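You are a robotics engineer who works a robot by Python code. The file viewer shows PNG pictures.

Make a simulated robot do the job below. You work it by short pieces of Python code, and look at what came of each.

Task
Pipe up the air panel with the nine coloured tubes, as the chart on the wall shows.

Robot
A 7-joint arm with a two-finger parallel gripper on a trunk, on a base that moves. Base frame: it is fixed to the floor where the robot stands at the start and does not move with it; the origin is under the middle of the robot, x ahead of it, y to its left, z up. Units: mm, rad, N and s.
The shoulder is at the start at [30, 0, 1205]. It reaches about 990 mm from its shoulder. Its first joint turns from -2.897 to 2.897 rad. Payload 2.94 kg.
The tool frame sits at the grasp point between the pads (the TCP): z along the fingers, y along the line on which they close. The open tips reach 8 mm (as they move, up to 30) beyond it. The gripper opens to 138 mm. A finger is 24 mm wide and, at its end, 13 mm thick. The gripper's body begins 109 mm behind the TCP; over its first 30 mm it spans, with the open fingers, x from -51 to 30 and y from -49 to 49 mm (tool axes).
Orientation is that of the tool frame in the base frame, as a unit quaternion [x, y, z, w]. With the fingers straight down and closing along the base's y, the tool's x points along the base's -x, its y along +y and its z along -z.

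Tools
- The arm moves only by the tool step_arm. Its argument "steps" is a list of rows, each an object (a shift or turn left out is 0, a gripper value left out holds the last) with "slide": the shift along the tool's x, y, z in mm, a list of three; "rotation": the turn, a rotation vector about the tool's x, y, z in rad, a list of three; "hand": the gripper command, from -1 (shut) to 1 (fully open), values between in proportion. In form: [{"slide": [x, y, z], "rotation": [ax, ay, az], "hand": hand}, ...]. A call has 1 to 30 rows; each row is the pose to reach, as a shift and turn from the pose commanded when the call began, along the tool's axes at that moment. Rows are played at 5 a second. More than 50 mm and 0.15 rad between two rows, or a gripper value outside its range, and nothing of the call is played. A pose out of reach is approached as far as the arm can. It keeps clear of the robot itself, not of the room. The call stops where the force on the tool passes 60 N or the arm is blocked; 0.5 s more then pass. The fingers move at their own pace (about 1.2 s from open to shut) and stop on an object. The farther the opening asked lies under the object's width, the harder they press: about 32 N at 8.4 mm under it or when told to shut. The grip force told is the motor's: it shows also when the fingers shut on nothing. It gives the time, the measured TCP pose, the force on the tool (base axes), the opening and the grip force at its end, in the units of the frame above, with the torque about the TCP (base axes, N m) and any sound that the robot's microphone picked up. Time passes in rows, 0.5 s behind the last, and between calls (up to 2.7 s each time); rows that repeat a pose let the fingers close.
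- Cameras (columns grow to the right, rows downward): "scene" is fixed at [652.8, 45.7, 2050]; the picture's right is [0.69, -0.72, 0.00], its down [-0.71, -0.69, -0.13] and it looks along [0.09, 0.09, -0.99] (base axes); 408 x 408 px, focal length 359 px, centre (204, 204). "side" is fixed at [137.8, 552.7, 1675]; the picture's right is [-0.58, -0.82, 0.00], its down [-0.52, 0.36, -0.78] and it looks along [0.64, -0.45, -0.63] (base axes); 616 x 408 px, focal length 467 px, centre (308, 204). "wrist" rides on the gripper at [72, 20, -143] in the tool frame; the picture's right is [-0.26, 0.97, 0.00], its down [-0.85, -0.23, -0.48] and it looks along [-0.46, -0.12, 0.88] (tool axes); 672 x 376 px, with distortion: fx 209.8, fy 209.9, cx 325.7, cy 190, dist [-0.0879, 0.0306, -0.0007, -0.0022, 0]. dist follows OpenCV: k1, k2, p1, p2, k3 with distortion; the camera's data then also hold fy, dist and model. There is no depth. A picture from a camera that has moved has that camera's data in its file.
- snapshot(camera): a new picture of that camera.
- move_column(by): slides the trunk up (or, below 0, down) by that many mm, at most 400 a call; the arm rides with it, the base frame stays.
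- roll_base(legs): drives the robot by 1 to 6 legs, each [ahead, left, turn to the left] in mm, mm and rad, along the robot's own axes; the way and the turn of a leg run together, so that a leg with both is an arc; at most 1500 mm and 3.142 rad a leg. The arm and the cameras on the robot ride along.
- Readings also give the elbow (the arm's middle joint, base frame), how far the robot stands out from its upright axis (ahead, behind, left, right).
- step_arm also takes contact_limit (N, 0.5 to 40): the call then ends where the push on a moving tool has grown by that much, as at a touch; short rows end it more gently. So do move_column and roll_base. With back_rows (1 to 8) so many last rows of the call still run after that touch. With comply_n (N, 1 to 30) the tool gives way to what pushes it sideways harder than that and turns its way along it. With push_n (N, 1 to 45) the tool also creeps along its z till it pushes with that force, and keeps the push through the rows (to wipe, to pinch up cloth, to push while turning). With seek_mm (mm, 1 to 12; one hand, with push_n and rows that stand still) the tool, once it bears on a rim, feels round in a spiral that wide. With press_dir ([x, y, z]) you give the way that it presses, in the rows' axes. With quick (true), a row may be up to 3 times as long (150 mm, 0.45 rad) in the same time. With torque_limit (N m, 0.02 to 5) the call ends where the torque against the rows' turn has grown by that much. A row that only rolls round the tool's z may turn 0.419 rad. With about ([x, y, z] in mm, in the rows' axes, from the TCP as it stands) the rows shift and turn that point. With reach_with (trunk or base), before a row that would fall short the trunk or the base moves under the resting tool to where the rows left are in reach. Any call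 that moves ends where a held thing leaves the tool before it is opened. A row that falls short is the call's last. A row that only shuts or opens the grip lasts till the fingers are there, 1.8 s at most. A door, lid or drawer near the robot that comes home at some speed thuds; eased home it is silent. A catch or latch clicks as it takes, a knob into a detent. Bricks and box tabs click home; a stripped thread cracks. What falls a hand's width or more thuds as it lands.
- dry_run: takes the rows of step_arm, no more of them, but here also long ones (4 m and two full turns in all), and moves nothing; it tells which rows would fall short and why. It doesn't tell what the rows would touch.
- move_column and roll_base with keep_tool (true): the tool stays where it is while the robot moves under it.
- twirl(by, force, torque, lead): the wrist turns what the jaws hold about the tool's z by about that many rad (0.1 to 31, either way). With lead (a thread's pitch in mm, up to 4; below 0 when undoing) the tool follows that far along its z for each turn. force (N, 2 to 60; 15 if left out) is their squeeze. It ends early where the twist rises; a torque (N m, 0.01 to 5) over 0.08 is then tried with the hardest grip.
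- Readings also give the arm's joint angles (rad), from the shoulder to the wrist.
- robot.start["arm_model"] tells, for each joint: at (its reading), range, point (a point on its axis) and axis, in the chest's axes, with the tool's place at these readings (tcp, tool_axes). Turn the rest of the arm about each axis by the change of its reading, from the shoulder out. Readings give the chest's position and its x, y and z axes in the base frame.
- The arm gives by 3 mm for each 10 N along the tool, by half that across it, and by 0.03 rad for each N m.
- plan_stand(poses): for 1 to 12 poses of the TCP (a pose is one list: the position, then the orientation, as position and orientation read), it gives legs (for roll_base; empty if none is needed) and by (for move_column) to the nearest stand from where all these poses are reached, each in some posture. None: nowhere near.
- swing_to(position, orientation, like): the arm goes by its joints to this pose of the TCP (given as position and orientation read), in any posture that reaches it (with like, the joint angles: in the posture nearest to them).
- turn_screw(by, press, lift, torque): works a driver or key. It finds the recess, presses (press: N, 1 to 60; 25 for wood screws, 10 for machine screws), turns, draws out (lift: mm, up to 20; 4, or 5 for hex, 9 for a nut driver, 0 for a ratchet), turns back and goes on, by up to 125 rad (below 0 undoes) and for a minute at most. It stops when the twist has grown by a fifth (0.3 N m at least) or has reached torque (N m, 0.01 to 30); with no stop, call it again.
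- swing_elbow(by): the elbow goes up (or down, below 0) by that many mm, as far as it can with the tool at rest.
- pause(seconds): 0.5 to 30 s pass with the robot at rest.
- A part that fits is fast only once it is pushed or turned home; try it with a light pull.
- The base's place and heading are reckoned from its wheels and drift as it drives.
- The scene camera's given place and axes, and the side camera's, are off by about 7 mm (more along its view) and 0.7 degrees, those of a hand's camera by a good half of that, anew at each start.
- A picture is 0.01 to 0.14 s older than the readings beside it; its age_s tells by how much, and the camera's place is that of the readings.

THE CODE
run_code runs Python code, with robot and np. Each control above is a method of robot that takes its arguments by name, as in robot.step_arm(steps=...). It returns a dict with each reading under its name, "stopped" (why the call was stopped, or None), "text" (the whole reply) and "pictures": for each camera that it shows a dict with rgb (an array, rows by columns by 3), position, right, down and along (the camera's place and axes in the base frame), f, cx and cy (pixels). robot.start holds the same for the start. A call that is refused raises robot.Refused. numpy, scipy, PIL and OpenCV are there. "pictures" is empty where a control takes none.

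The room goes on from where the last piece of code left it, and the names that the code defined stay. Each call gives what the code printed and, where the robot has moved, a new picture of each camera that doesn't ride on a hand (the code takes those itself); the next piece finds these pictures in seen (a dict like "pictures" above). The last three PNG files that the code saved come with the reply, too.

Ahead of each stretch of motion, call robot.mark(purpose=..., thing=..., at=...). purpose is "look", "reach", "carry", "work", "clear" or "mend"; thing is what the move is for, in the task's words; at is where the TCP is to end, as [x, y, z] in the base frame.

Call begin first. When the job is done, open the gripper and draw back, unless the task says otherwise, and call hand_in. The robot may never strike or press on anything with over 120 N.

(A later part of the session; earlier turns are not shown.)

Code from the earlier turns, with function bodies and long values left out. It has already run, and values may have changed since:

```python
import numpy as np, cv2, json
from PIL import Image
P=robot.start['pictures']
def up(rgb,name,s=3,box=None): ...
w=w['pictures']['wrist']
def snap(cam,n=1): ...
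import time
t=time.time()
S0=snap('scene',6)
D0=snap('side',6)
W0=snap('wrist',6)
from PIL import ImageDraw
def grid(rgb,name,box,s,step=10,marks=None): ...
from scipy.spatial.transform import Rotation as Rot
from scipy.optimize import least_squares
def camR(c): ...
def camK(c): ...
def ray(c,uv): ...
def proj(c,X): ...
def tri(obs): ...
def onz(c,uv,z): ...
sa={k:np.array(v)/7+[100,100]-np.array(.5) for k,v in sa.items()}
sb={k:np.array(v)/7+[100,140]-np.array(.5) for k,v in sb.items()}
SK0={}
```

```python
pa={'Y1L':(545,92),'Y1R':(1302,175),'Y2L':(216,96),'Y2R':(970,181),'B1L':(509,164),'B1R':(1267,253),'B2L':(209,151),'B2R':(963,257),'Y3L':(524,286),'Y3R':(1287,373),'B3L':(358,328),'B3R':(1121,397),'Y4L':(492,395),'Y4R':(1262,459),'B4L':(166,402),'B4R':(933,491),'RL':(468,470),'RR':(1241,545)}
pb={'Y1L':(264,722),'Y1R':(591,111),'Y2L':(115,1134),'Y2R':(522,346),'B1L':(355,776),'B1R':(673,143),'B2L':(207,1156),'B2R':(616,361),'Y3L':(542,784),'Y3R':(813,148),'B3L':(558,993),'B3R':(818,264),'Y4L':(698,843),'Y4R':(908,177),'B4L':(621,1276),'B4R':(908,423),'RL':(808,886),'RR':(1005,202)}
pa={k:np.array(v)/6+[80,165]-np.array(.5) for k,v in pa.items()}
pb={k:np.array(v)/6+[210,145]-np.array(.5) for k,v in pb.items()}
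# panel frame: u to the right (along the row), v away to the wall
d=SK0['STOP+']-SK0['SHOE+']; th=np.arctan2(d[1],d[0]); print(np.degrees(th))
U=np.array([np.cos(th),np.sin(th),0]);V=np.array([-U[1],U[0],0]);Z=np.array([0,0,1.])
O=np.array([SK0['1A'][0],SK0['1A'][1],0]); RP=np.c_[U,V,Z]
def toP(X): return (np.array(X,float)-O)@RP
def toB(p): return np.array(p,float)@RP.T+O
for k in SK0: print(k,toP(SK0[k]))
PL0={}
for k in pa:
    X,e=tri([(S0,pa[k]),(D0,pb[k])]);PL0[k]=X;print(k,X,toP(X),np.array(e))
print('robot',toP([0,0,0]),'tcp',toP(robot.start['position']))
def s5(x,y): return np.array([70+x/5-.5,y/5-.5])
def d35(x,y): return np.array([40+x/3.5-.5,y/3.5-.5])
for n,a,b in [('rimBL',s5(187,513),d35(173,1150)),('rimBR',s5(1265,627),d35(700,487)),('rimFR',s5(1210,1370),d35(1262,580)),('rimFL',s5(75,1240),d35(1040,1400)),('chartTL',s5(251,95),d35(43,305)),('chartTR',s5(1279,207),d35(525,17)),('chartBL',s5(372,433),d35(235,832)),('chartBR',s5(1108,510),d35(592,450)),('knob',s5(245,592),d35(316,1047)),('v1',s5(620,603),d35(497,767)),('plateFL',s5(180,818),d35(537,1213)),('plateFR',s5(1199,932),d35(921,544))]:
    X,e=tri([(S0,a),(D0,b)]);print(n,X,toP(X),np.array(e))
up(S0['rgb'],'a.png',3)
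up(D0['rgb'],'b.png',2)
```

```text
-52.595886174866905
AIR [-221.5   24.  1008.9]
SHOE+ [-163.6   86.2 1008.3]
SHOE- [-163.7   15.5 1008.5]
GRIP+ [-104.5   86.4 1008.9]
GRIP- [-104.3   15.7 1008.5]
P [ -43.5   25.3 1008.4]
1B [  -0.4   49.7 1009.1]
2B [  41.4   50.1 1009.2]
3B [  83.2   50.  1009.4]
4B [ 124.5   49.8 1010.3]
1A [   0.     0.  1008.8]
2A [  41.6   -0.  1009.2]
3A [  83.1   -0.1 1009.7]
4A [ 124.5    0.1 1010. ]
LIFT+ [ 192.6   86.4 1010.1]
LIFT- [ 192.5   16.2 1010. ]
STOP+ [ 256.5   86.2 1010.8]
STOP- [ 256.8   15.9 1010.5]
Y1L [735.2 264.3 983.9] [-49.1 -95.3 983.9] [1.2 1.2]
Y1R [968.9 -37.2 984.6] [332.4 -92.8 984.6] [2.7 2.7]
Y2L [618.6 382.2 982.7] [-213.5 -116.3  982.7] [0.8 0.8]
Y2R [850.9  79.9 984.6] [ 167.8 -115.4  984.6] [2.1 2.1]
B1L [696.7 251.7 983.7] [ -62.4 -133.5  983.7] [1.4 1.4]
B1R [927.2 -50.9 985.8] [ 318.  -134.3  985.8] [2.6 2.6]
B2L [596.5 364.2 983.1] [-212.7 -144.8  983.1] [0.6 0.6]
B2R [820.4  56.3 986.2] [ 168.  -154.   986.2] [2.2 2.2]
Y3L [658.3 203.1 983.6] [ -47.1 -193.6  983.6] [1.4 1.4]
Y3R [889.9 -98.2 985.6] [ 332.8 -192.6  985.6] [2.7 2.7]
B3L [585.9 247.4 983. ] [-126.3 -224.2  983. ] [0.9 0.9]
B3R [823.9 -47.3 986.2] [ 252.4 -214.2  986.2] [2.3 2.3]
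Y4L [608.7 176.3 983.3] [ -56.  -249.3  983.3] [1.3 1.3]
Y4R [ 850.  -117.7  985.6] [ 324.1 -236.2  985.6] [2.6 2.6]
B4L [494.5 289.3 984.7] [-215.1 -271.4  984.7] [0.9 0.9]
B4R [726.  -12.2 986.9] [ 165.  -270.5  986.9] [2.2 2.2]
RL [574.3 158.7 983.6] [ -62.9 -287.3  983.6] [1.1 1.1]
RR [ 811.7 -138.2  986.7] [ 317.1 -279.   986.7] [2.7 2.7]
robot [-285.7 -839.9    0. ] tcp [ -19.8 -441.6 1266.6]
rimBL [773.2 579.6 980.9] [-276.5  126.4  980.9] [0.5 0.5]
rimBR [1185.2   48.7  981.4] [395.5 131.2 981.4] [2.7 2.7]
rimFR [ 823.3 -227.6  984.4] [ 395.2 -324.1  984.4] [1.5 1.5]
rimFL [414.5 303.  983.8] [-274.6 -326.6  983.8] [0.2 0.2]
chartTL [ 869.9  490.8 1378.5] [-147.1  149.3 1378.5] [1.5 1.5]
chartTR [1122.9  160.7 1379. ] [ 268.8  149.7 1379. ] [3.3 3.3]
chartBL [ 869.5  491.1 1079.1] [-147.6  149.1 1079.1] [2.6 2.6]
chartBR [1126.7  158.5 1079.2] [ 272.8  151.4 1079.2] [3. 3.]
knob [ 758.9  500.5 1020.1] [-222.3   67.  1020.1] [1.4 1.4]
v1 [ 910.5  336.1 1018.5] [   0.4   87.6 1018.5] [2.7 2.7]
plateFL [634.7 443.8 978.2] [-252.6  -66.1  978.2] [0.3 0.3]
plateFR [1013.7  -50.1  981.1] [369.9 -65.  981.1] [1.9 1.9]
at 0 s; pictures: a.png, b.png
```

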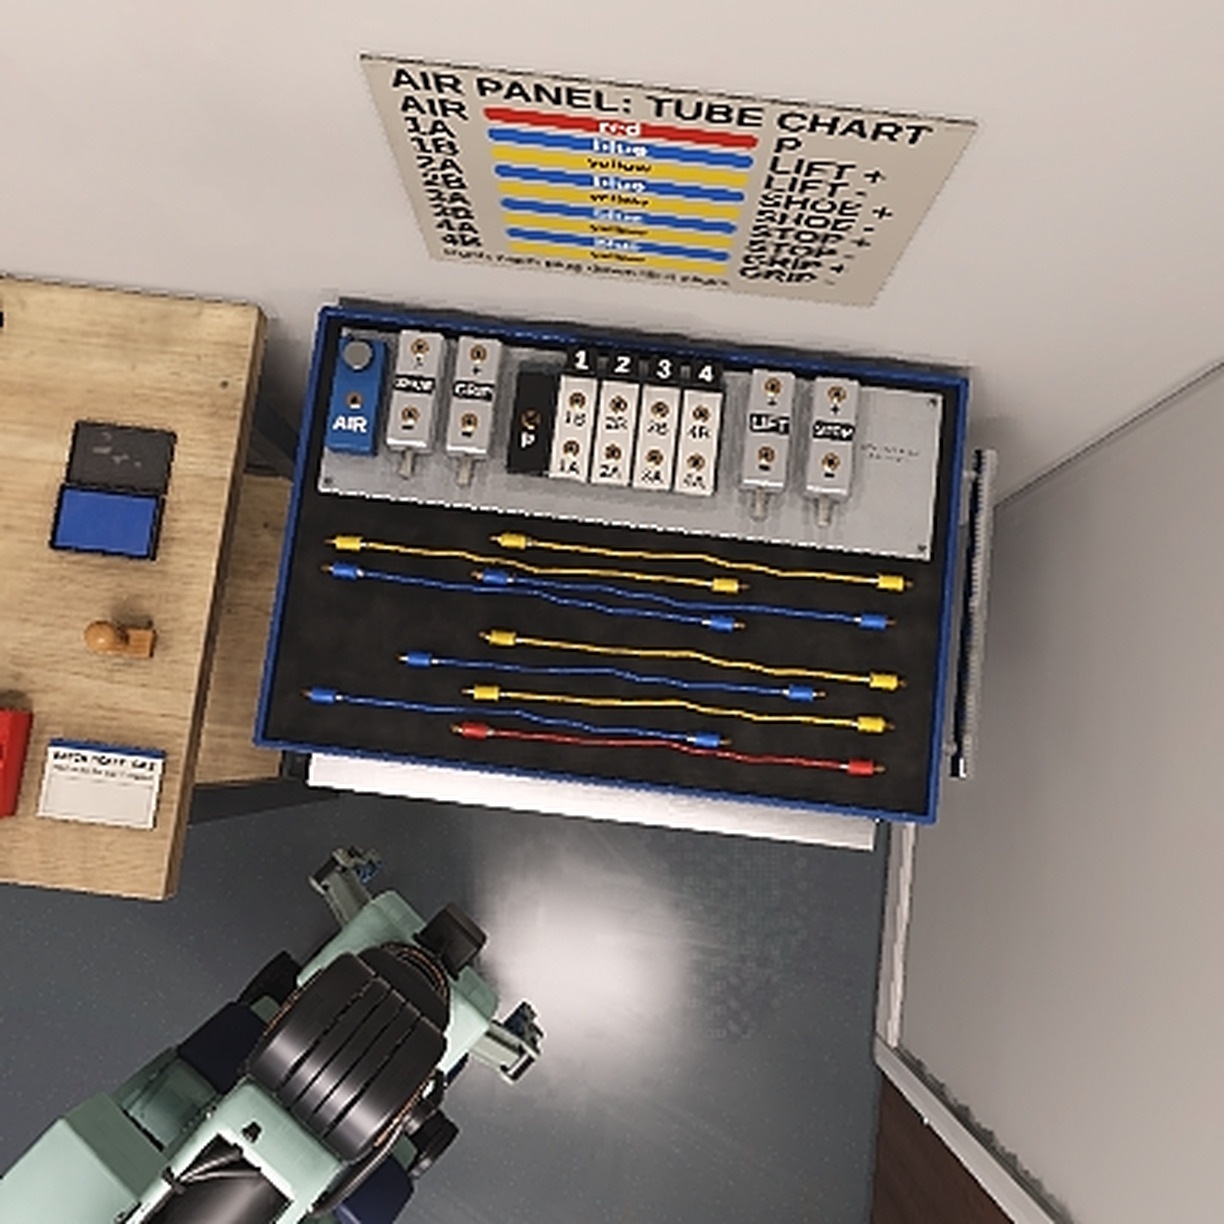

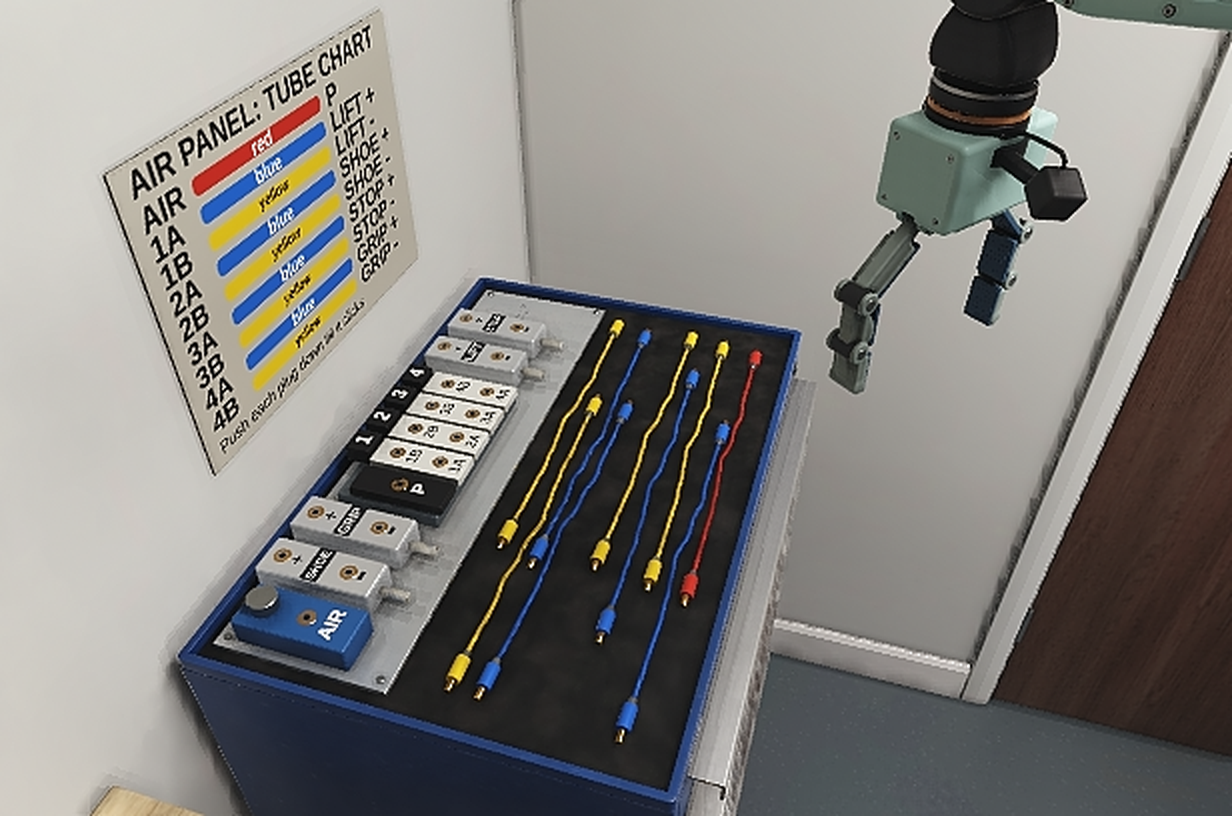

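```python
for n,uv,z in [('rwall floor',(878/3,1040/3),0),('rwall floor2',(886/3,830/3),0),('table FR',(172/3,897/3),900),('table BR',(262/3,305/3),900),('table BR',(262/3,305/3),800),('handle',(310/3,782/3),940),('handle',(872/3,848/3),940)]:
    print(n,toP(onz(S0,uv,z)))
print('side rwall',toP(onz(D0,(775/2,650/2),0)),toP(onz(D0,(965/2,700/2),0)))
AM=robot.start['arm_model']
q0=np.array(AM['at']);JP=np.array(AM['point']);JA=np.array(AM['axis']);JA/=np.linalg.norm(JA,axis=1)[:,None];JR=np.array(AM['range'])
def fk(q,full=False):
    R=np.eye(3);t=np.zeros(3);pts=[];ax=[]
    for i in range(7):
        pts.append(R@JP[i]+t);ax.append(R@JA[i])
        Ri=Rot.from_rotvec(JA[i]*(q[i]-q0[i])).as_matrix();ti=JP[i]-Ri@JP[i]
        t=R@ti+t;R=R@Ri
    p=R@np.array(AM['tcp'])+t;Rt=R@np.array(AM['tool_axes']).T
    return (p,Rt,np.array(pts),np.array(ax)) if full else (p,Rt)
def ik(p,R,qi,it=60):
    q=np.array(qi,float)
    for k in range(it):
        pp,RR,pts,ax=fk(q,True)
        e=np.r_[(p-pp)/300,Rot.from_matrix(R@RR.T).as_rotvec()]
        J=np.r_[np.cross(ax,pp-pts).T/300,ax.T]
        Ji=J.T@np.linalg.inv(J@J.T+1e-3*np.eye(6))
        g=np.zeros(7);g[2]=-q[2]*0.3
        dq=Ji@e+(np.eye(7)-Ji@J)@g*(k<it-10)
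        dq*=min(1,0.3/np.abs(dq).max());q=np.clip(q+dq,JR[:,0],JR[:,1])
    return q,np.linalg.norm(e)
def toolR(a,n,th=np.pi/4):
    a=np.array(a,float);a/=np.linalg.norm(a);n=np.array(n,float);n=n-a*(a@n);n/=np.linalg.norm(n)
    z=np.sin(th)*a-np.cos(th)*n;x=np.cos(th)*a+np.sin(th)*n
    return np.c_[x,np.cross(z,x),z]
def hdir(deg): # horizontal direction from plug to hand; 0 = towards the robot, + = to the right
    return -V*np.cos(np.radians(deg))+U*np.sin(np.radians(deg))
poses=[]
for k in ['Y1R','Y1L','Y2L','Y2R','B4L','B4R','RR','RL']:
    R=toolR(U if k[-1]=='R' else -U,Z);poses.append((k,PL0[k]-R[:,2]*27,R))
for k,dg in [('AIR',0),('SHOE+',-35),('GRIP+',-35),('1B',0),('4A',0),('LIFT+',35),('STOP+',35),('STOP-',0)]:
    R=toolR(-Z,hdir(dg));poses.append((k,SK0[k]+Z*13-R[:,2]*27,R))
np.set_printoptions(precision=2)
for (bu,bv) in [(30,-700),(30,-750)]:
    C=toB([bu,bv,1205]);RC=np.c_[V,-U,Z]
    print(bu,bv)
    for k,p,R in poses:
        q,e=ik((p-C)@RC,RC.T@R,[0,.6,0,1.5,0,.8,0]);print(k,q,round(e,3))
print(robot.plan_stand(poses=[list(p)+list(Rot.from_matrix(R).as_quat()) for k,p,R in poses[:2]+poses[4:5]+poses[6:7]+poses[8:]])['text'])
```

```text
rwall floor [ 619.  -759.9    0. ]
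rwall floor2 [ 603.  -382.9    0. ]
table FR [-361.4 -496.3  900. ]
table BR [-368.1  151.7  900. ]
table BR [-406.6  190.4  800. ]
handle [-225.6 -360.6  940. ]
handle [ 348.1 -361.4  940. ]
side rwall [ 638.2 -354.2    0. ] [ 632.7 -747.8    0. ]
30 -700
Y1R [ 0.16  0.89 -0.    1.41 -1.    0.98 -1.08] 0.0
Y1L [0.23 0.9  0.   1.39 0.83 1.22 0.9 ] 0.0
Y2L [-0.06  0.83  0.    1.55  0.99  1.    0.96] 0.0
Y2R [-0.13  0.83 -0.    1.53 -0.89  1.12 -0.88] 0.0
B4L [-0.08  0.54  0.    2.14  1.22  0.85  0.62] 0.0
B4R [-0.19  0.55 -0.    2.12 -1.01  0.97 -0.58] 0.0
RR [ 0.19  0.54 -0.    2.15 -1.3   0.8  -0.65] 0.0
RL [0.3  0.55 0.   2.14 0.94 1.   0.52] 0.0
AIR [-0.6   0.74 -0.17  1.59 -1.17  0.27  1.58] 0.0
SHOE+ [-0.5   1.06 -0.    0.95 -0.89  0.94  1.59] 0.0
GRIP+ [-0.41  0.97 -0.    1.12 -0.95  0.83  1.62] 0.0
1B [-0.13  0.66 -0.09  1.74  0.03 -0.04  0.04] 0.0
4A [ 0.4   0.59  0.25  1.9  -0.37 -0.11  0.13] 0.0
LIFT+ [ 0.45  1.01  0.    1.05  0.92  0.88 -1.6 ] 0.0
STOP+ [ 0.54  1.13  0.    0.81  0.86  1.02 -1.55] 0.0
STOP- [ 0.76  0.74  0.43  1.67  0.83  0.12 -1.33] 0.0
30 -750
Y1R [ 0.14  1.02 -0.    1.15 -0.92  1.07 -1.21] 0.0
Y1L [0.21 1.04 0.   1.12 0.8  1.3  1.01] 0.0
Y2L [-0.05  0.94  0.    1.31  0.93  1.08  1.08] 0.0
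Y2R [-0.12  0.95 -0.    1.29 -0.86  1.19 -1.  ] 0.0
B4L [-0.07  0.62  0.    1.97  1.14  0.89  0.73] 0.0
B4R [-0.17  0.63 -0.    1.95 -0.97  1.01 -0.67] 0.0
RR [ 0.17  0.62 -0.    1.98 -1.21  0.84 -0.76] 0.0
RL [0.27 0.63 0.   1.97 0.91 1.04 0.62] 0.0
AIR [-0.47  0.84 -0.05  1.39 -0.99  0.33  1.31] 0.0
SHOE+ [-0.46  1.31 -0.    0.44 -0.78  1.09  1.34] 0.0
GRIP+ [-0.38  1.15 -0.    0.77 -0.84  0.92  1.42] 0.0
1B [-0.1   0.77 -0.06  1.53 -0.08  0.06  0.15] 0.0
4A [ 0.38  0.69  0.27  1.71  0.04 -0.01 -0.28] 0.0
LIFT+ [ 0.42  1.21  0.    0.65  0.81  0.99 -1.39] 0.0
STOP+ [ 0.5   1.36  0.    0.34  0.76  1.15 -1.33] 0.038
STOP- [ 0.48  0.8   0.11  1.47  1.    0.26 -1.33] 0.0
legs: [[300.0, -150.0, 0.0]]
by: 0.0
at 0 s; pictures: scene, side
```

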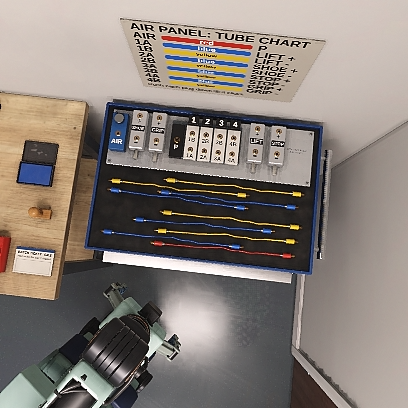

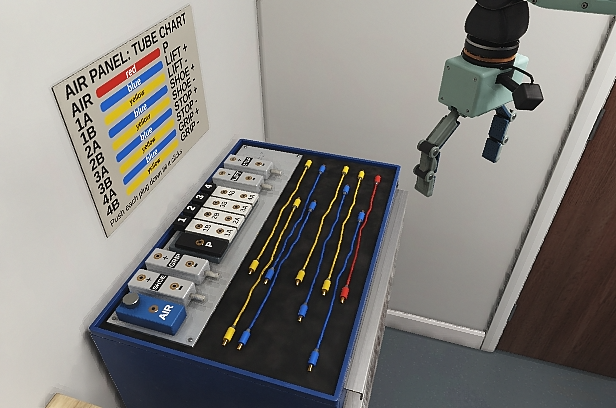

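```python
ST=dict(robot.start)
tgt=toB([35,-705,0]);phi=th+np.pi/2+0.002
dxy=tgt[:2]-np.array([-2.4,-0.2])
c,s=np.cos(-phi/2),np.sin(-phi/2)
al=np.array([[c,-s],[s,c]])@dxy/(np.sin(phi/2)/(phi/2))
print(tgt,al,phi)
robot.mark(purpose='reach',thing='air panel and its tubes',at=[float(x) for x in toB([35,-225,1266])])
r=robot.roll_base(legs=[[float(al[0]),float(al[1]),float(phi)]])
print(r['text']);ST=r
VIEWS=[]
def wsnap(n=3,tag=''):
    w=snap('wrist',n);w['tcp']=np.array(ST['position'],float);w['R']=Rot.from_quat(ST['orientation']).as_matrix();w['tag']=tag;w['gw']=ST['grip_width'];VIEWS.append(w);return w
w=wsnap(4,'afterdrive');up(w['rgb'],'w.png',2)
print(toP(r['position']))
```

```text
[ 301.93 -172.81    0.  ] [ 236.86 -266.04] 0.654824940039303
time: 3.0
position: [663.4, 141.8, 1266.5]
orientation: [-0.318, 0.948, 0.0, 0.0]
contact_force: [0.5, 0.3, 0.0]
wrist_torque: [-0.01, 0.01, 0.0]
grip_width: 138.3
grip_force: 0.1
joint angles: [-0.105, 0.18, -0.04, 1.529, 0.007, 1.433, 0.065]
elbow: [396.2, -88.3, 1556.4]
trunk travel left (down, up): [-425.0, 29.0]
robot x, y, heading: [298.6, -173.1, 0.644]
stands out: [529.0, 283.0, 283.0, 283.0]
chest position: [299.7, -170.1, 1205.0]
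chest axes: [[0.7991, 0.6012, 0.0001], [-0.6012, 0.7991, -0.0002], [-0.0002, 0.0001, 1.0]]
[   4.65 -226.75 1266.5 ]
at 3 s; pictures: scene, side, w.png
```

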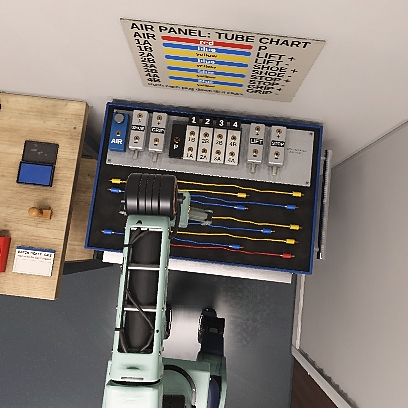

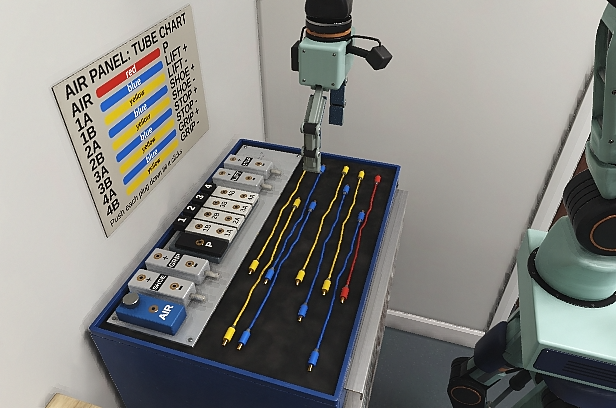

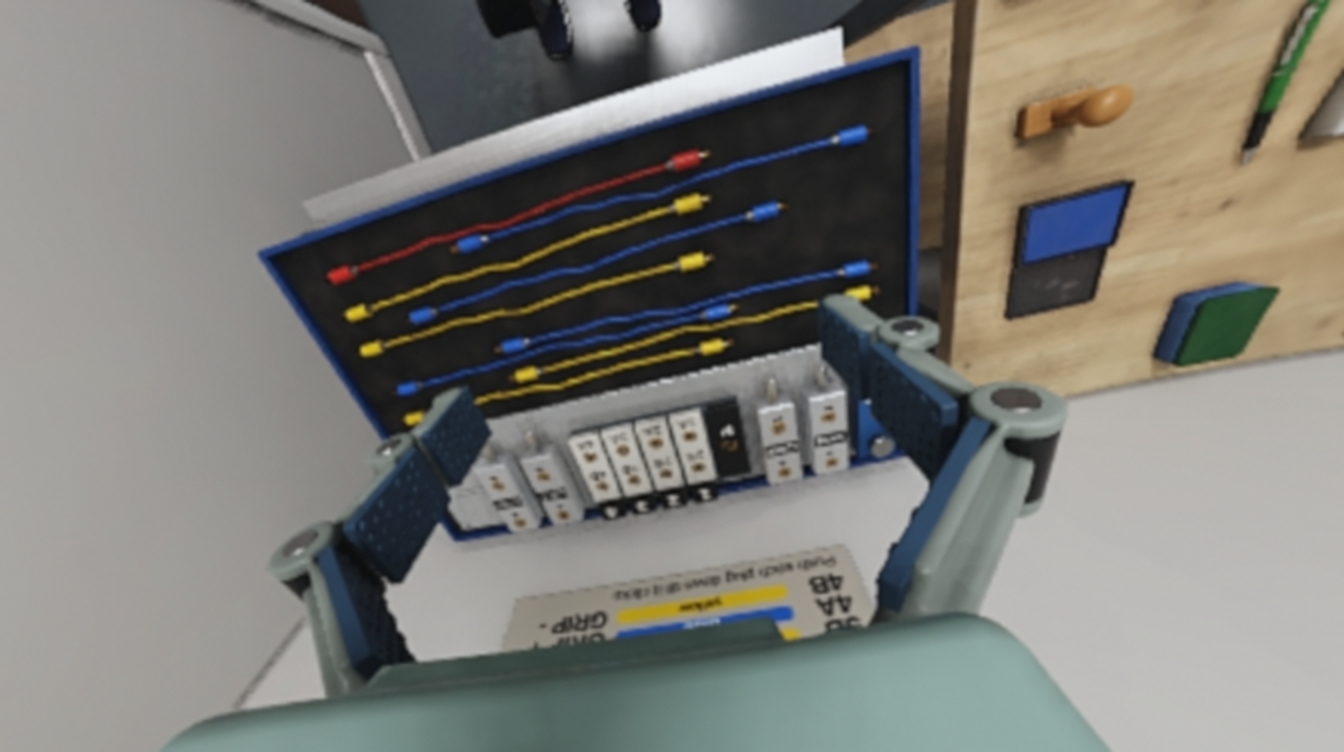

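```python
robot.mark(purpose='reach',thing='yellow tube plug',at=[float(x) for x in np.array(ST['position'])-Z*150])
r=robot.move_column(by=-150);ST=r;print(r['text'])
w=wsnap(4,'lowered');up(w['rgb'],'w.png',2)
from scipy.interpolate import CubicSpline,PchipInterpolator
from scipy.spatial.transform import Slerp,RotationSpline
def cur(): return np.array(ST['position'],float),Rot.from_quat(ST['orientation']).as_matrix()
def hand(wd): return float(np.clip(wd/69.15-1,-1,1))
def path(wps,vmax=38.,wmax=0.125,ease=True,start=None,nmin=2):
    # wps: list of (pos,R); smooth path through them; returns absolute poses and the share of the way
    p0,R0=start or cur();Ps=np.array([p0]+[w[0] for w in wps]);Rs=Rot.from_matrix([R0]+[w[1] for w in wps])
    seg=[max(np.linalg.norm(Ps[i+1]-Ps[i])/vmax,(Rs[i].inv()*Rs[i+1]).magnitude()/wmax,0.05) for i in range(len(wps))]
    T=np.r_[0,np.cumsum(seg)]
    fp=PchipInterpolator(T,toP(Ps));sl=Slerp(T,Rs)
    tt=np.linspace(0,T[-1],600);pp=toB(fp(tt));rr=sl(tt)
    ds=np.maximum(np.linalg.norm(np.diff(pp,axis=0),axis=1)/vmax,(rr[:-1].inv()*rr[1:]).magnitude()/wmax)+1e-9
    Sx=np.r_[0,np.cumsum(ds)];n=max(nmin,int(np.ceil(Sx[-1]+(1.2 if ease else 0))))
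    wt=np.ones(n)
    if ease and n>=3: wt[0]=0.5;wt[-1]=0.35
    s=np.cumsum(wt)/wt.sum()*Sx[-1];t=np.clip(np.interp(s,Sx,tt),0,T[-1])
    return [(toB(fp(x)),sl(x).as_matrix()) for x in t],s/Sx[-1]
def rows(ps,hands=None):
    p0,R0=cur();out=[]
    for i,(p,R) in enumerate(ps):
        d={'slide':[float(x) for x in R0.T@(p-p0)],'rotation':[float(x) for x in Rot.from_matrix(R0.T@R).as_rotvec()]}
        if hands is not None and hands[i] is not None: d['hand']=hands[i]
        out.append(d)
    return out
def brief(r):
    p=np.array(r['position']);print('t',r['time'],'P',toP(p),'F',np.array(r['contact_force'])@RP,'gw',r['grip_width'],'gf',r['grip_force'],'q',r['joint angles'],'stop',r['stopped'],{k:v for k,v in r.items() if k not in robot.start and k!='taken'})
def step(rw,**kw):
    global ST
    r=robot.step_arm(steps=rw,**kw);ST=r;brief(r);return r
def go(wps,wd=None,vmax=38.,wmax=0.125,ease=True,nmin=2,**kw):
    ps,s=path(wps,vmax,wmax,ease,nmin=nmin)
    assert len(ps)<=30,len(ps)
    hs=None
    if wd is not None:
        g0=ST['grip_width'];hs=[hand(g0+(wd-g0)*min(1,x*1.5)) for x in s]
    return step(rows(ps,hs),**kw)
def mark(purpose,thing,p): robot.mark(purpose=purpose,thing=thing,at=[round(float(x),1) for x in p])
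Rg=toolR(U,Z);pg=PL0['Y1R']-Rg[:,2]*27+Z*60
ps,s=path([(pg,Rg)]);print(len(ps))
print(robot.dry_run(steps=rows(ps))['text'])
```

```text
time: 5.4
position: [663.4, 141.8, 1116.9]
orientation: [-0.318, 0.948, 0.0, 0.0]
contact_force: [-0.8, -0.5, 0.5]
wrist_torque: [0.0, 0.02, 0.03]
grip_width: 138.3
grip_force: 0.0
joint angles: [-0.103, 0.18, -0.038, 1.529, 0.007, 1.433, 0.065]
elbow: [395.2, -85.4, 1401.9]
trunk travel left (down, up): [-275.0, 179.0]
robot x, y, heading: [299.0, -173.2, 0.644]
stands out: [529.0, 283.0, 283.0, 283.0]
chest position: [299.4, -170.3, 1054.9]
chest axes: [[0.799, 0.6014, 0.0], [-0.6014, 0.799, 0.0], [0.0, 0.0, 1.0]]
15
every row is in reach
at 5 s; pictures: scene, side, w.png
```

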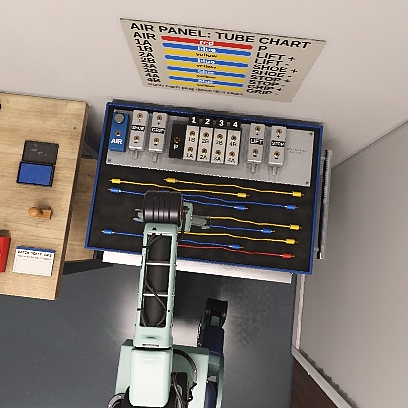

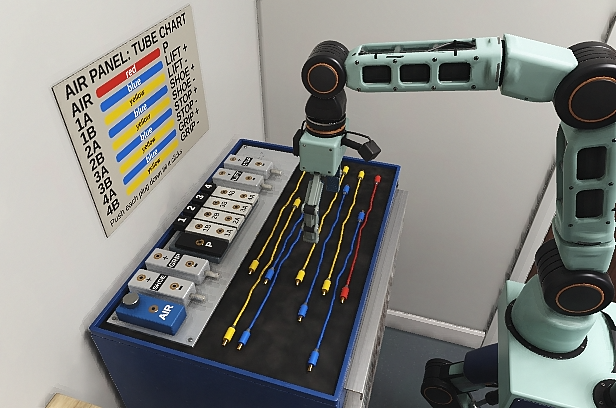

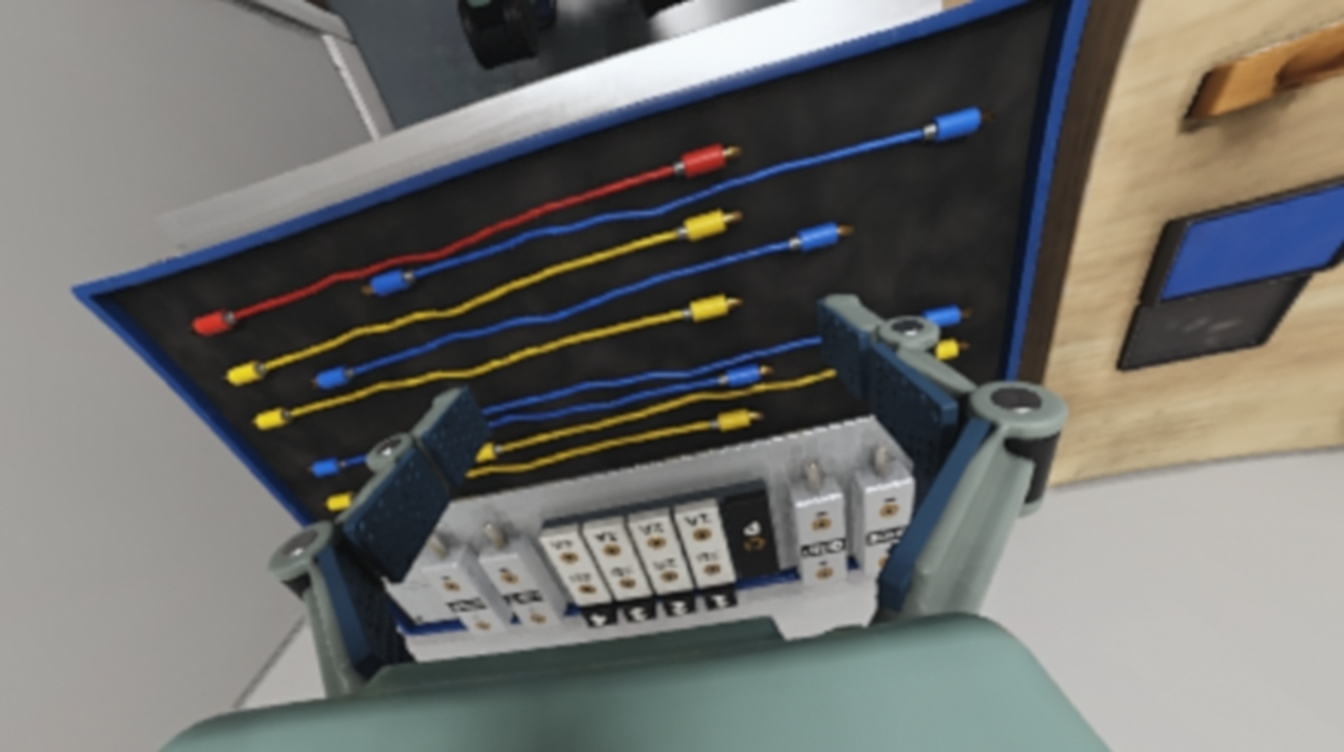

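```python
mark('reach','yellow tube plug',pg)
ps,s=path([(pg,Rg)])
k=7
step(rows(ps[:k+1],[hand(138-(138-26)*min(1,x*1.7)) for x in s[:k+1]]))
w=wsnap(4,'mid');up(w['rgb'],'w1.png',2)
go([(pg,Rg)],wd=26)
w=wsnap(4,'pre1');up(w['rgb'],'w2.png',2)
D=snap('side',2);grid(D['rgb'],'d.png',(230,60,400,220),6)
print(ST['text'])
```

```text
t 7.5 P [ 172.85 -154.96 1088.2 ] F [-0.61 -0.79 -0.2 ] gw 34.6 gf 0.1 q [0.021, 0.545, -0.04, 1.162, -0.41, 1.59, -0.853] stop None {"joints allow a turn about the tool's z of": [4.712, -2.269]}
t 9.5 P [ 311.13  -91.5  1061.4 ] F [-0.34  0.38 -0.4 ] gw 26.2 gf 0.1 q [0.108, 0.646, -0.054, 1.216, -0.791, 1.246, -1.473] stop None {"joints allow a turn about the tool's z of": [5.411, -1.571]}
time: 9.5
position: [957.0, -19.5, 1061.4]
orientation: [0.828, -0.41, 0.344, 0.167]
contact_force: [0.1, 0.5, -0.4]
wrist_torque: [-0.03, 0.0, 0.02]
grip_width: 26.2
grip_force: 0.1
joint angles: [0.108, 0.646, -0.054, 1.216, -0.791, 1.246, -1.473]
elbow: [534.4, -30.3, 1321.2]
joints allow a turn about the tool's z of: [5.411, -1.571]
trunk travel left (down, up): [-275.0, 179.0]
robot x, y, heading: [299.0, -173.2, 0.644]
stands out: [662.0, 283.0, 283.0, 304.0]
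chest position: [299.3, -170.3, 1054.9]
chest axes: [[0.799, 0.6014, 0.0], [-0.6014, 0.799, -0.0001], [-0.0001, 0.0001, 1.0]]
at 9 s; pictures: scene, side, w1.png, w2.png, d.png
```

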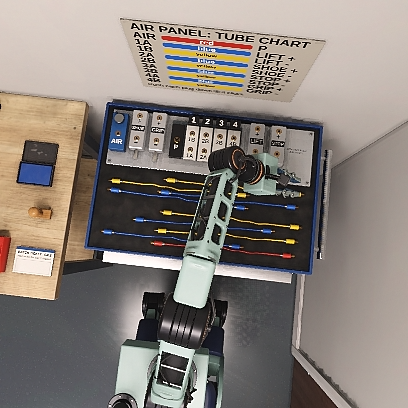

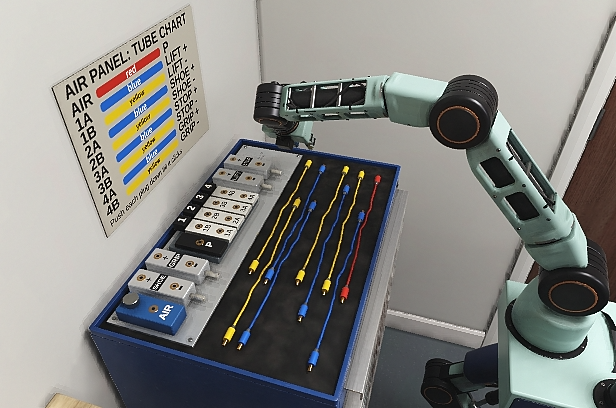

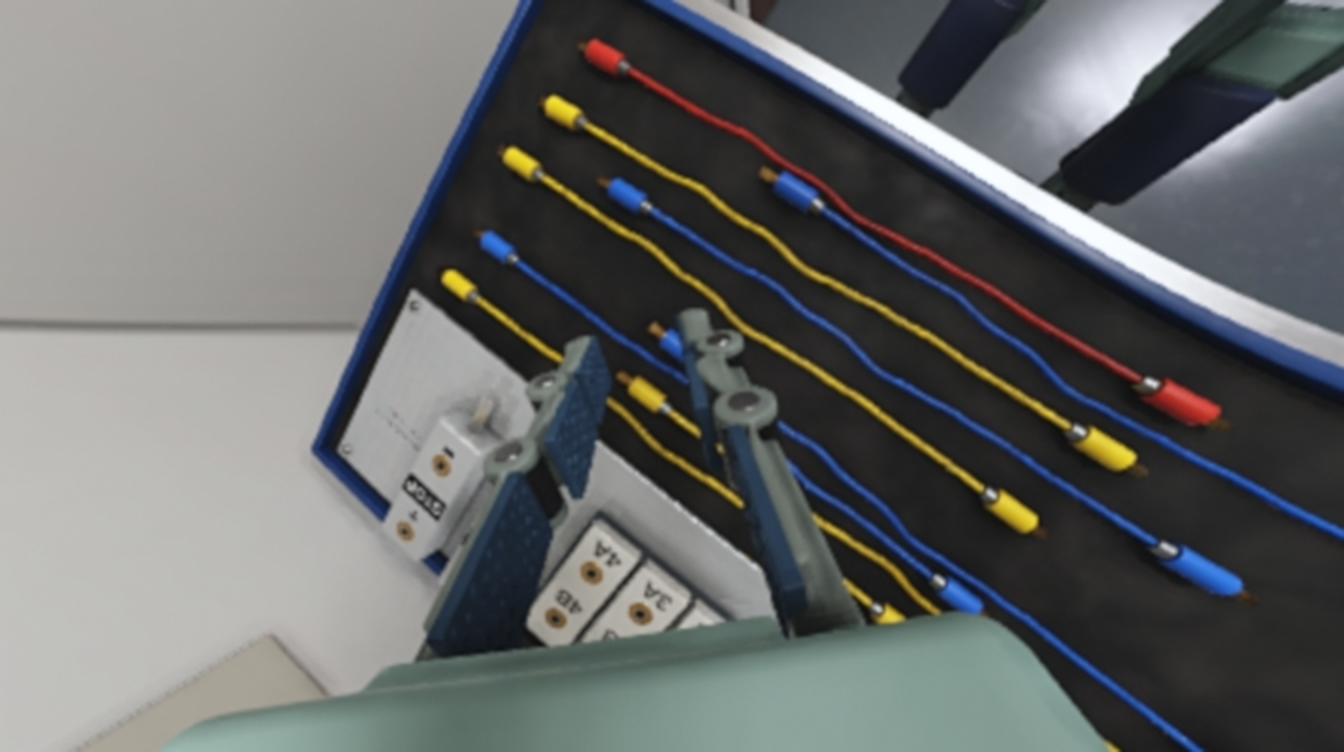

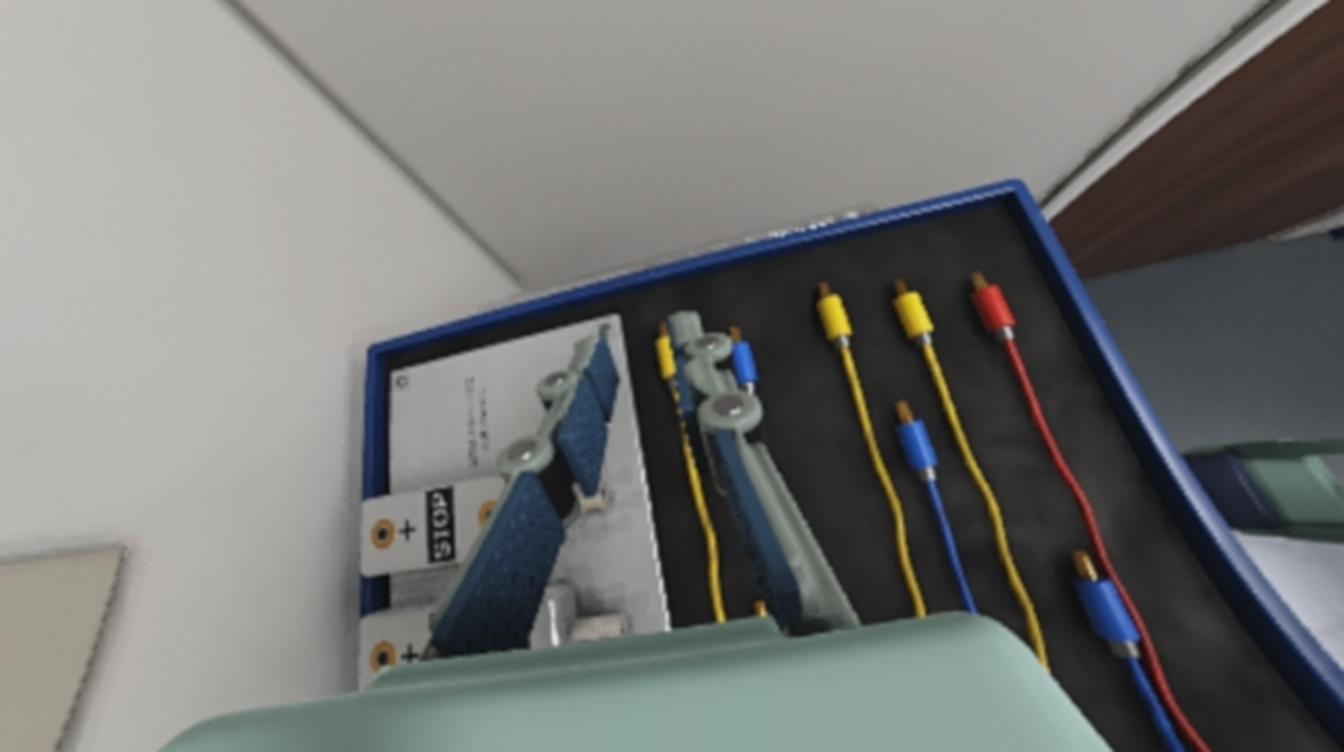

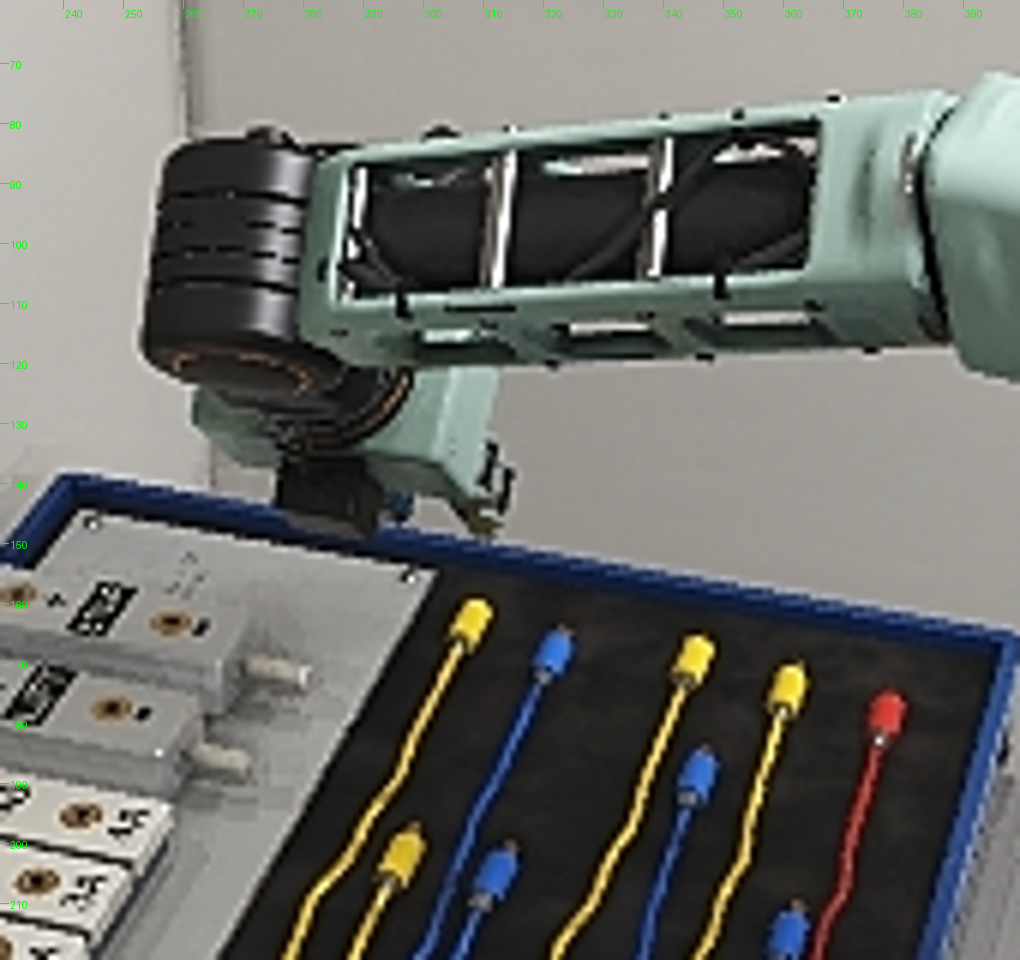

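```python
def cmask(rgb,col):
    f=rgb.astype(np.float32);R_,G_,B_=f[...,0],f[...,1],f[...,2]
    if col=='Y': return np.minimum(R_,G_*1.15)-B_*1.3-np.clip(R_-G_*1.3,0,None)*2
    if col=='B': return (B_-R_*1.3)*1.2
    if col=='R': return R_-np.maximum(G_,B_)*1.6
hw={0:{'RL':(687,160),'RR':(340,275),'B4L':(852,135),'B4R':(470,243),'Y4L':(688,204),'Y4R':(356,313),'B3L':(765,211),'B3R':(422,316),'Y3L':(693,262),'Y3R':(371,349),'B2L':(857,269),'B2R':(513,345),'B1L':(718,312),'B1R':(406,388),'Y2R':(526,374),'Y1L':(712,347),
 '1A':(690,436),'2A':(657,443),'3A':(623,450),'4A':(590,456),'1B':(698,467),'2B':(666,474),'3B':(634,479),'4B':(603,485),'GRIP-':(779,427),'GRIP+':(784,471),'SHOE-':(828,417),'SHOE+':(831,461),'LIFT-':(543,475),'LIFT+':(563,514),'STOP-':(498,483),'STOP+':(520,521)},
1:{'RL':(703,160),'RR':(211,322),'B4L':(958,124),'B4R':(388,282),'Y4L':(705,225),'Y4R':(243,373),'B3L':(819,236),'B3R':(333,377),'Y3L':(709,308),'Y3R':(269,418),'B1L':(743,376),'B1R':(325,468),'Y1L':(736,420),
 '1A':(703,534),'2A':(657,542),'3A':(612,550),'4A':(569,557),'1B':(712,569),'2B':(670,576),'3B':(628,583),'4B':(587,589),'GRIP-':(822,522),'GRIP+':(824,571),'SHOE-':(889,509),'LIFT-':(510,577),'LIFT+':(538,618),'STOP-':(453,584),'STOP+':(484,625)},
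2:{'RL':(1187,402),'RR':(604,57),'B4R':(795,191),'Y4L':(1108,449),'Y4R':(562,112),'B3L':(1207,572),'B3R':(627,195),'Y3L':(1015,512),'Y3R':(520,163),'B1R':(496,246),'Y1R':(458,284),'Y2R':(646,394),'STOP-':(442,465),'STOP+':(405,531),'4A':(591,573),'4B':(555,618),'3A':(641,613)},
3:{'RR':(993,307),'Y4R':(913,314),'Y3R':(834,315),'B3R':(917,445),'B4R':(1108,612),'STOP+':(383,533),'LIFT+':(383,657)}}
def refine_plug(rgb,uv,col,rad):
    m=cmask(rgb,col);s=6;x0,y0=int(uv[0]-rad*2),int(uv[1]-rad*2)
    M=np.array([[s,0,-(x0-.5)*s-.5],[0,s,-(y0-.5)*s-.5]],float);n=int(rad*4*s)
    c=cv2.warpAffine(m,M,(n,n),flags=cv2.INTER_CUBIC)
    cc=(M@np.r_[uv,1]).astype(int);pk=np.percentile(c[cc[1]-s:cc[1]+s,cc[0]-s:cc[0]+s],70)
    b=(c>pk*0.4).astype(np.uint8);dt=cv2.distanceTransform(b,cv2.DIST_L2,5);r=dt[cc[1]-2*s:cc[1]+2*s,cc[0]-2*s:cc[0]+2*s].max()
    kk=int(r*0.65)*2+1;o=cv2.morphologyEx(b,cv2.MORPH_OPEN,cv2.getStructuringElement(cv2.MORPH_ELLIPSE,(kk,kk)))
    nn,lab,st,ce=cv2.connectedComponentsWithStats(o);l=lab[cc[1],cc[0]]
    if l==0: return np.array(uv)
    return (ce[l]-M[:,2])/s
OBS=[] # (camera index or name, key, uv)
for i,dd in hw.items():
    for k,v in dd.items():
        uv=np.array(v)/2-.5
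        if k in PL0:
            u2=refine_plug(VIEWS[i]['rgb'],uv,k[0],14)
            if np.linalg.norm(u2-uv)<1.2: uv=u2
            else: print('diff',i,k,u2-uv)
        OBS.append((i,k,uv))
for k in sa: OBS+= [('scene',k,sa[k]),('side',k,sb[k])]
for k in pa: OBS+= [('scene',k,pa[k]),('side',k,pb[k])]
def adj(c,d):
    R=camR(c);o=dict(c);o['position']=c['position']+d[:3]@R;R2=Rot.from_rotvec(d[3:6]/1000).as_matrix()@R
    o['right'],o['down'],o['along']=R2;return o
def bundle(OBS,X0,x0=None,pr=True):
    keys=sorted({o[1] for o in OBS});ki={k:i for i,k in enumerate(keys)}
    cams=sorted({o[0] for o in OBS},key=str);wv=[c for c in cams if not isinstance(c,str)]
    grp={c:([ki[o[1]] for o in OBS if o[0]==c],np.array([o[2] for o in OBS if o[0]==c])) for c in cams}
    nk=len(keys)
    def un(x):
        X=x[18:18+3*nk].reshape(-1,3);E=x[18+3*nk:].reshape(-1,6)
        C={'scene':adj(S0,x[6:12]),'side':adj(D0,x[12:18])}
        for j,i in enumerate(wv): C[i]=adj(VIEWS[i],x[:6]+E[j])
        return X,E,C
    def f(x):
        X,E,C=un(x);r=[]
        for c in cams: r.append(((proj(C[c],X[grp[c][0]]).reshape(-1,2)-grp[c][1])/0.35).ravel())
        r+=[x[:3]/3,x[3:6]/6,x[6:9]/15,x[9:12]/20,x[12:15]/15,x[15:18]/20,(E/[.3,.3,.3,.8,.8,.8]).ravel()]
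        sk=[ki[k] for k in keys if k in SK0];pl=[ki[k] for k in keys if k in PL0]
        r+=[(X[sk,2]-X[sk,2].mean())/0.3,(X[pl,2]-X[pl,2].mean())/0.5]
        return np.concatenate(r)
    x=np.r_[np.zeros(18),np.array([X0[k] for k in keys]).ravel(),np.zeros(6*len(wv))]
    s=least_squares(f,x,loss='soft_l1',f_scale=1.5);X,E,C=un(s.x)
    if pr:
        cov=np.linalg.inv(s.jac.T@s.jac)
        print('wrist',s.x[:6],'+-',np.sqrt(np.diag(cov))[:6]);print('scene',s.x[6:12],'side',s.x[12:18])
        for c in cams: print(c,'rms',np.sqrt(((proj(C[c],X[grp[c][0]])-grp[c][1])**2).mean()).round(2),end='; ')
        print()
    return {k:X[ki[k]] for k in keys},s.x[:18],C
XX,CAL,CC=bundle(OBS,{**SK0,**PL0})
for k in XX: print(k,toP(XX[k]),toP(XX[k])-toP({**SK0,**PL0}[k]))
```

```text
diff 0 B1L [-0.77 -1.67]
diff 1 B1L [-1.05 -1.65]
wrist [ 8.07 -2.43  0.83  1.45  9.21  4.73] +- [1.25 0.76 2.95 1.74 1.27 3.5 ]
scene [  6.63  -7.8   -1.57  11.3   -6.54 -11.12] side [ -8.89  -2.92   7.56   3.14 -18.18  -7.37]
0 rms 0.2; 1 rms 0.2; 2 rms 0.16; 3 rms 0.12; scene rms 0.14; side rms 0.15; 
1A [ 15.09  -0.95 998.65] [ 15.09  -0.95 -10.14]
1B [ 16.2   49.07 998.63] [ 16.56  -0.6  -10.43]
2A [ 57.03  -1.49 998.65] [ 15.45  -1.47 -10.53]
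2B [ 57.89  48.93 998.64] [ 16.48  -1.18 -10.51]
3A [ 99.49  -2.45 998.64] [ 16.39  -2.32 -11.04]
3B [100.06  48.03 998.64] [ 16.88  -2.   -10.72]
4A [141.88  -2.46 998.63] [ 17.42  -2.55 -11.35]
4B [142.5   47.59 998.63] [ 18.04  -2.23 -11.62]
AIR [-207.13   26.09  998.61] [ 14.39   2.14 -10.29]
B1L [ -48.76 -134.87  973.25] [ 13.67  -1.34 -10.43]
B1R [ 336.17 -141.11  973.42] [ 18.18  -6.84 -12.34]
B2L [-201.01 -144.12  973.37] [11.66  0.7  -9.74]
B2R [ 183.77 -158.28  973.57] [ 15.79  -4.3  -12.67]
B3L [-115.49 -225.49  973.73] [10.83 -1.3  -9.26]
B3R [ 269.18 -220.41  973.55] [ 16.79  -6.26 -12.69]
B4L [-205.47 -271.13  973.81] [  9.67   0.22 -10.84]
B4R [ 179.35 -275.52  973.57] [ 14.32  -5.   -13.32]
GRIP+ [-88.43  86.46 998.47] [ 16.08   0.09 -10.4 ]
GRIP- [-90.11  15.43 998.57] [14.23 -0.3  -9.91]
LIFT+ [211.82  83.27 998.59] [ 19.27  -3.16 -11.56]
LIFT- [210.66  12.26 998.57] [ 18.17  -3.97 -11.38]
P [-28.09  24.55 998.57] [15.39 -0.77 -9.83]
RL [ -51.63 -289.45  973.46] [ 11.24  -2.15 -10.13]
RR [ 334.1  -286.85  973.38] [ 16.99  -7.84 -13.33]
SHOE+ [-148.31   87.07  998.56] [15.34  0.89 -9.77]
SHOE- [-149.34   16.36  998.58] [14.4   0.89 -9.92]
STOP+ [276.97  82.54 998.57] [ 20.44  -3.64 -12.25]
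STOP- [275.46  11.01 998.48] [ 18.65  -4.89 -12.01]
Y1L [-34.81 -96.57 973.32] [ 14.24  -1.24 -10.55]
Y1R [351.02 -99.77 973.34] [ 18.64  -6.94 -11.22]
Y2L [-201.54 -115.42  973.32] [11.92  0.89 -9.34]
Y2R [ 184.32 -119.75  973.35] [ 16.57  -4.38 -11.21]
Y3L [ -34.89 -195.71  973.34] [ 12.26  -2.13 -10.26]
Y3R [ 351.02 -200.25  973.4 ] [ 18.21  -7.63 -12.16]
Y4L [ -44.46 -251.54  973.44] [11.5  -2.29 -9.9 ]
Y4R [ 341.52 -243.74  973.31] [ 17.44  -7.58 -12.28]
at 9 s; pictures: none, as the robot has not moved
```

```python
def toolcam(cal=None):
    w=adj(VIEWS[3],(CAL if cal is None else cal)[:6]);R=w['R'];o=dict(w)
    o['position']=R.T@(w['position']-w['tcp'])
    for k in('right','down','along'):o[k]=R.T@w[k]
    return o
TC=toolcam();print(TC['position'],toolcam(np.zeros(6))['position'])
def pad(gw,zt): return [[x,s*gw/2,z] for s in(-1,1) for x in(-12,12) for z in(zt,zt-24)]
grid(VIEWS[1]['rgb'],'a.png',(120,130,550,330),4,step=20,marks=proj(TC,pad(138.3,8)))
grid(VIEWS[3]['rgb'],'b.png',(240,140,400,280),9,marks=proj(TC,pad(26.2,29)))
```

```text
[  73.5    29.31 -140.81] [  73.95   21.07 -142.7 ]
at 9 s; pictures: a.png, b.png
```

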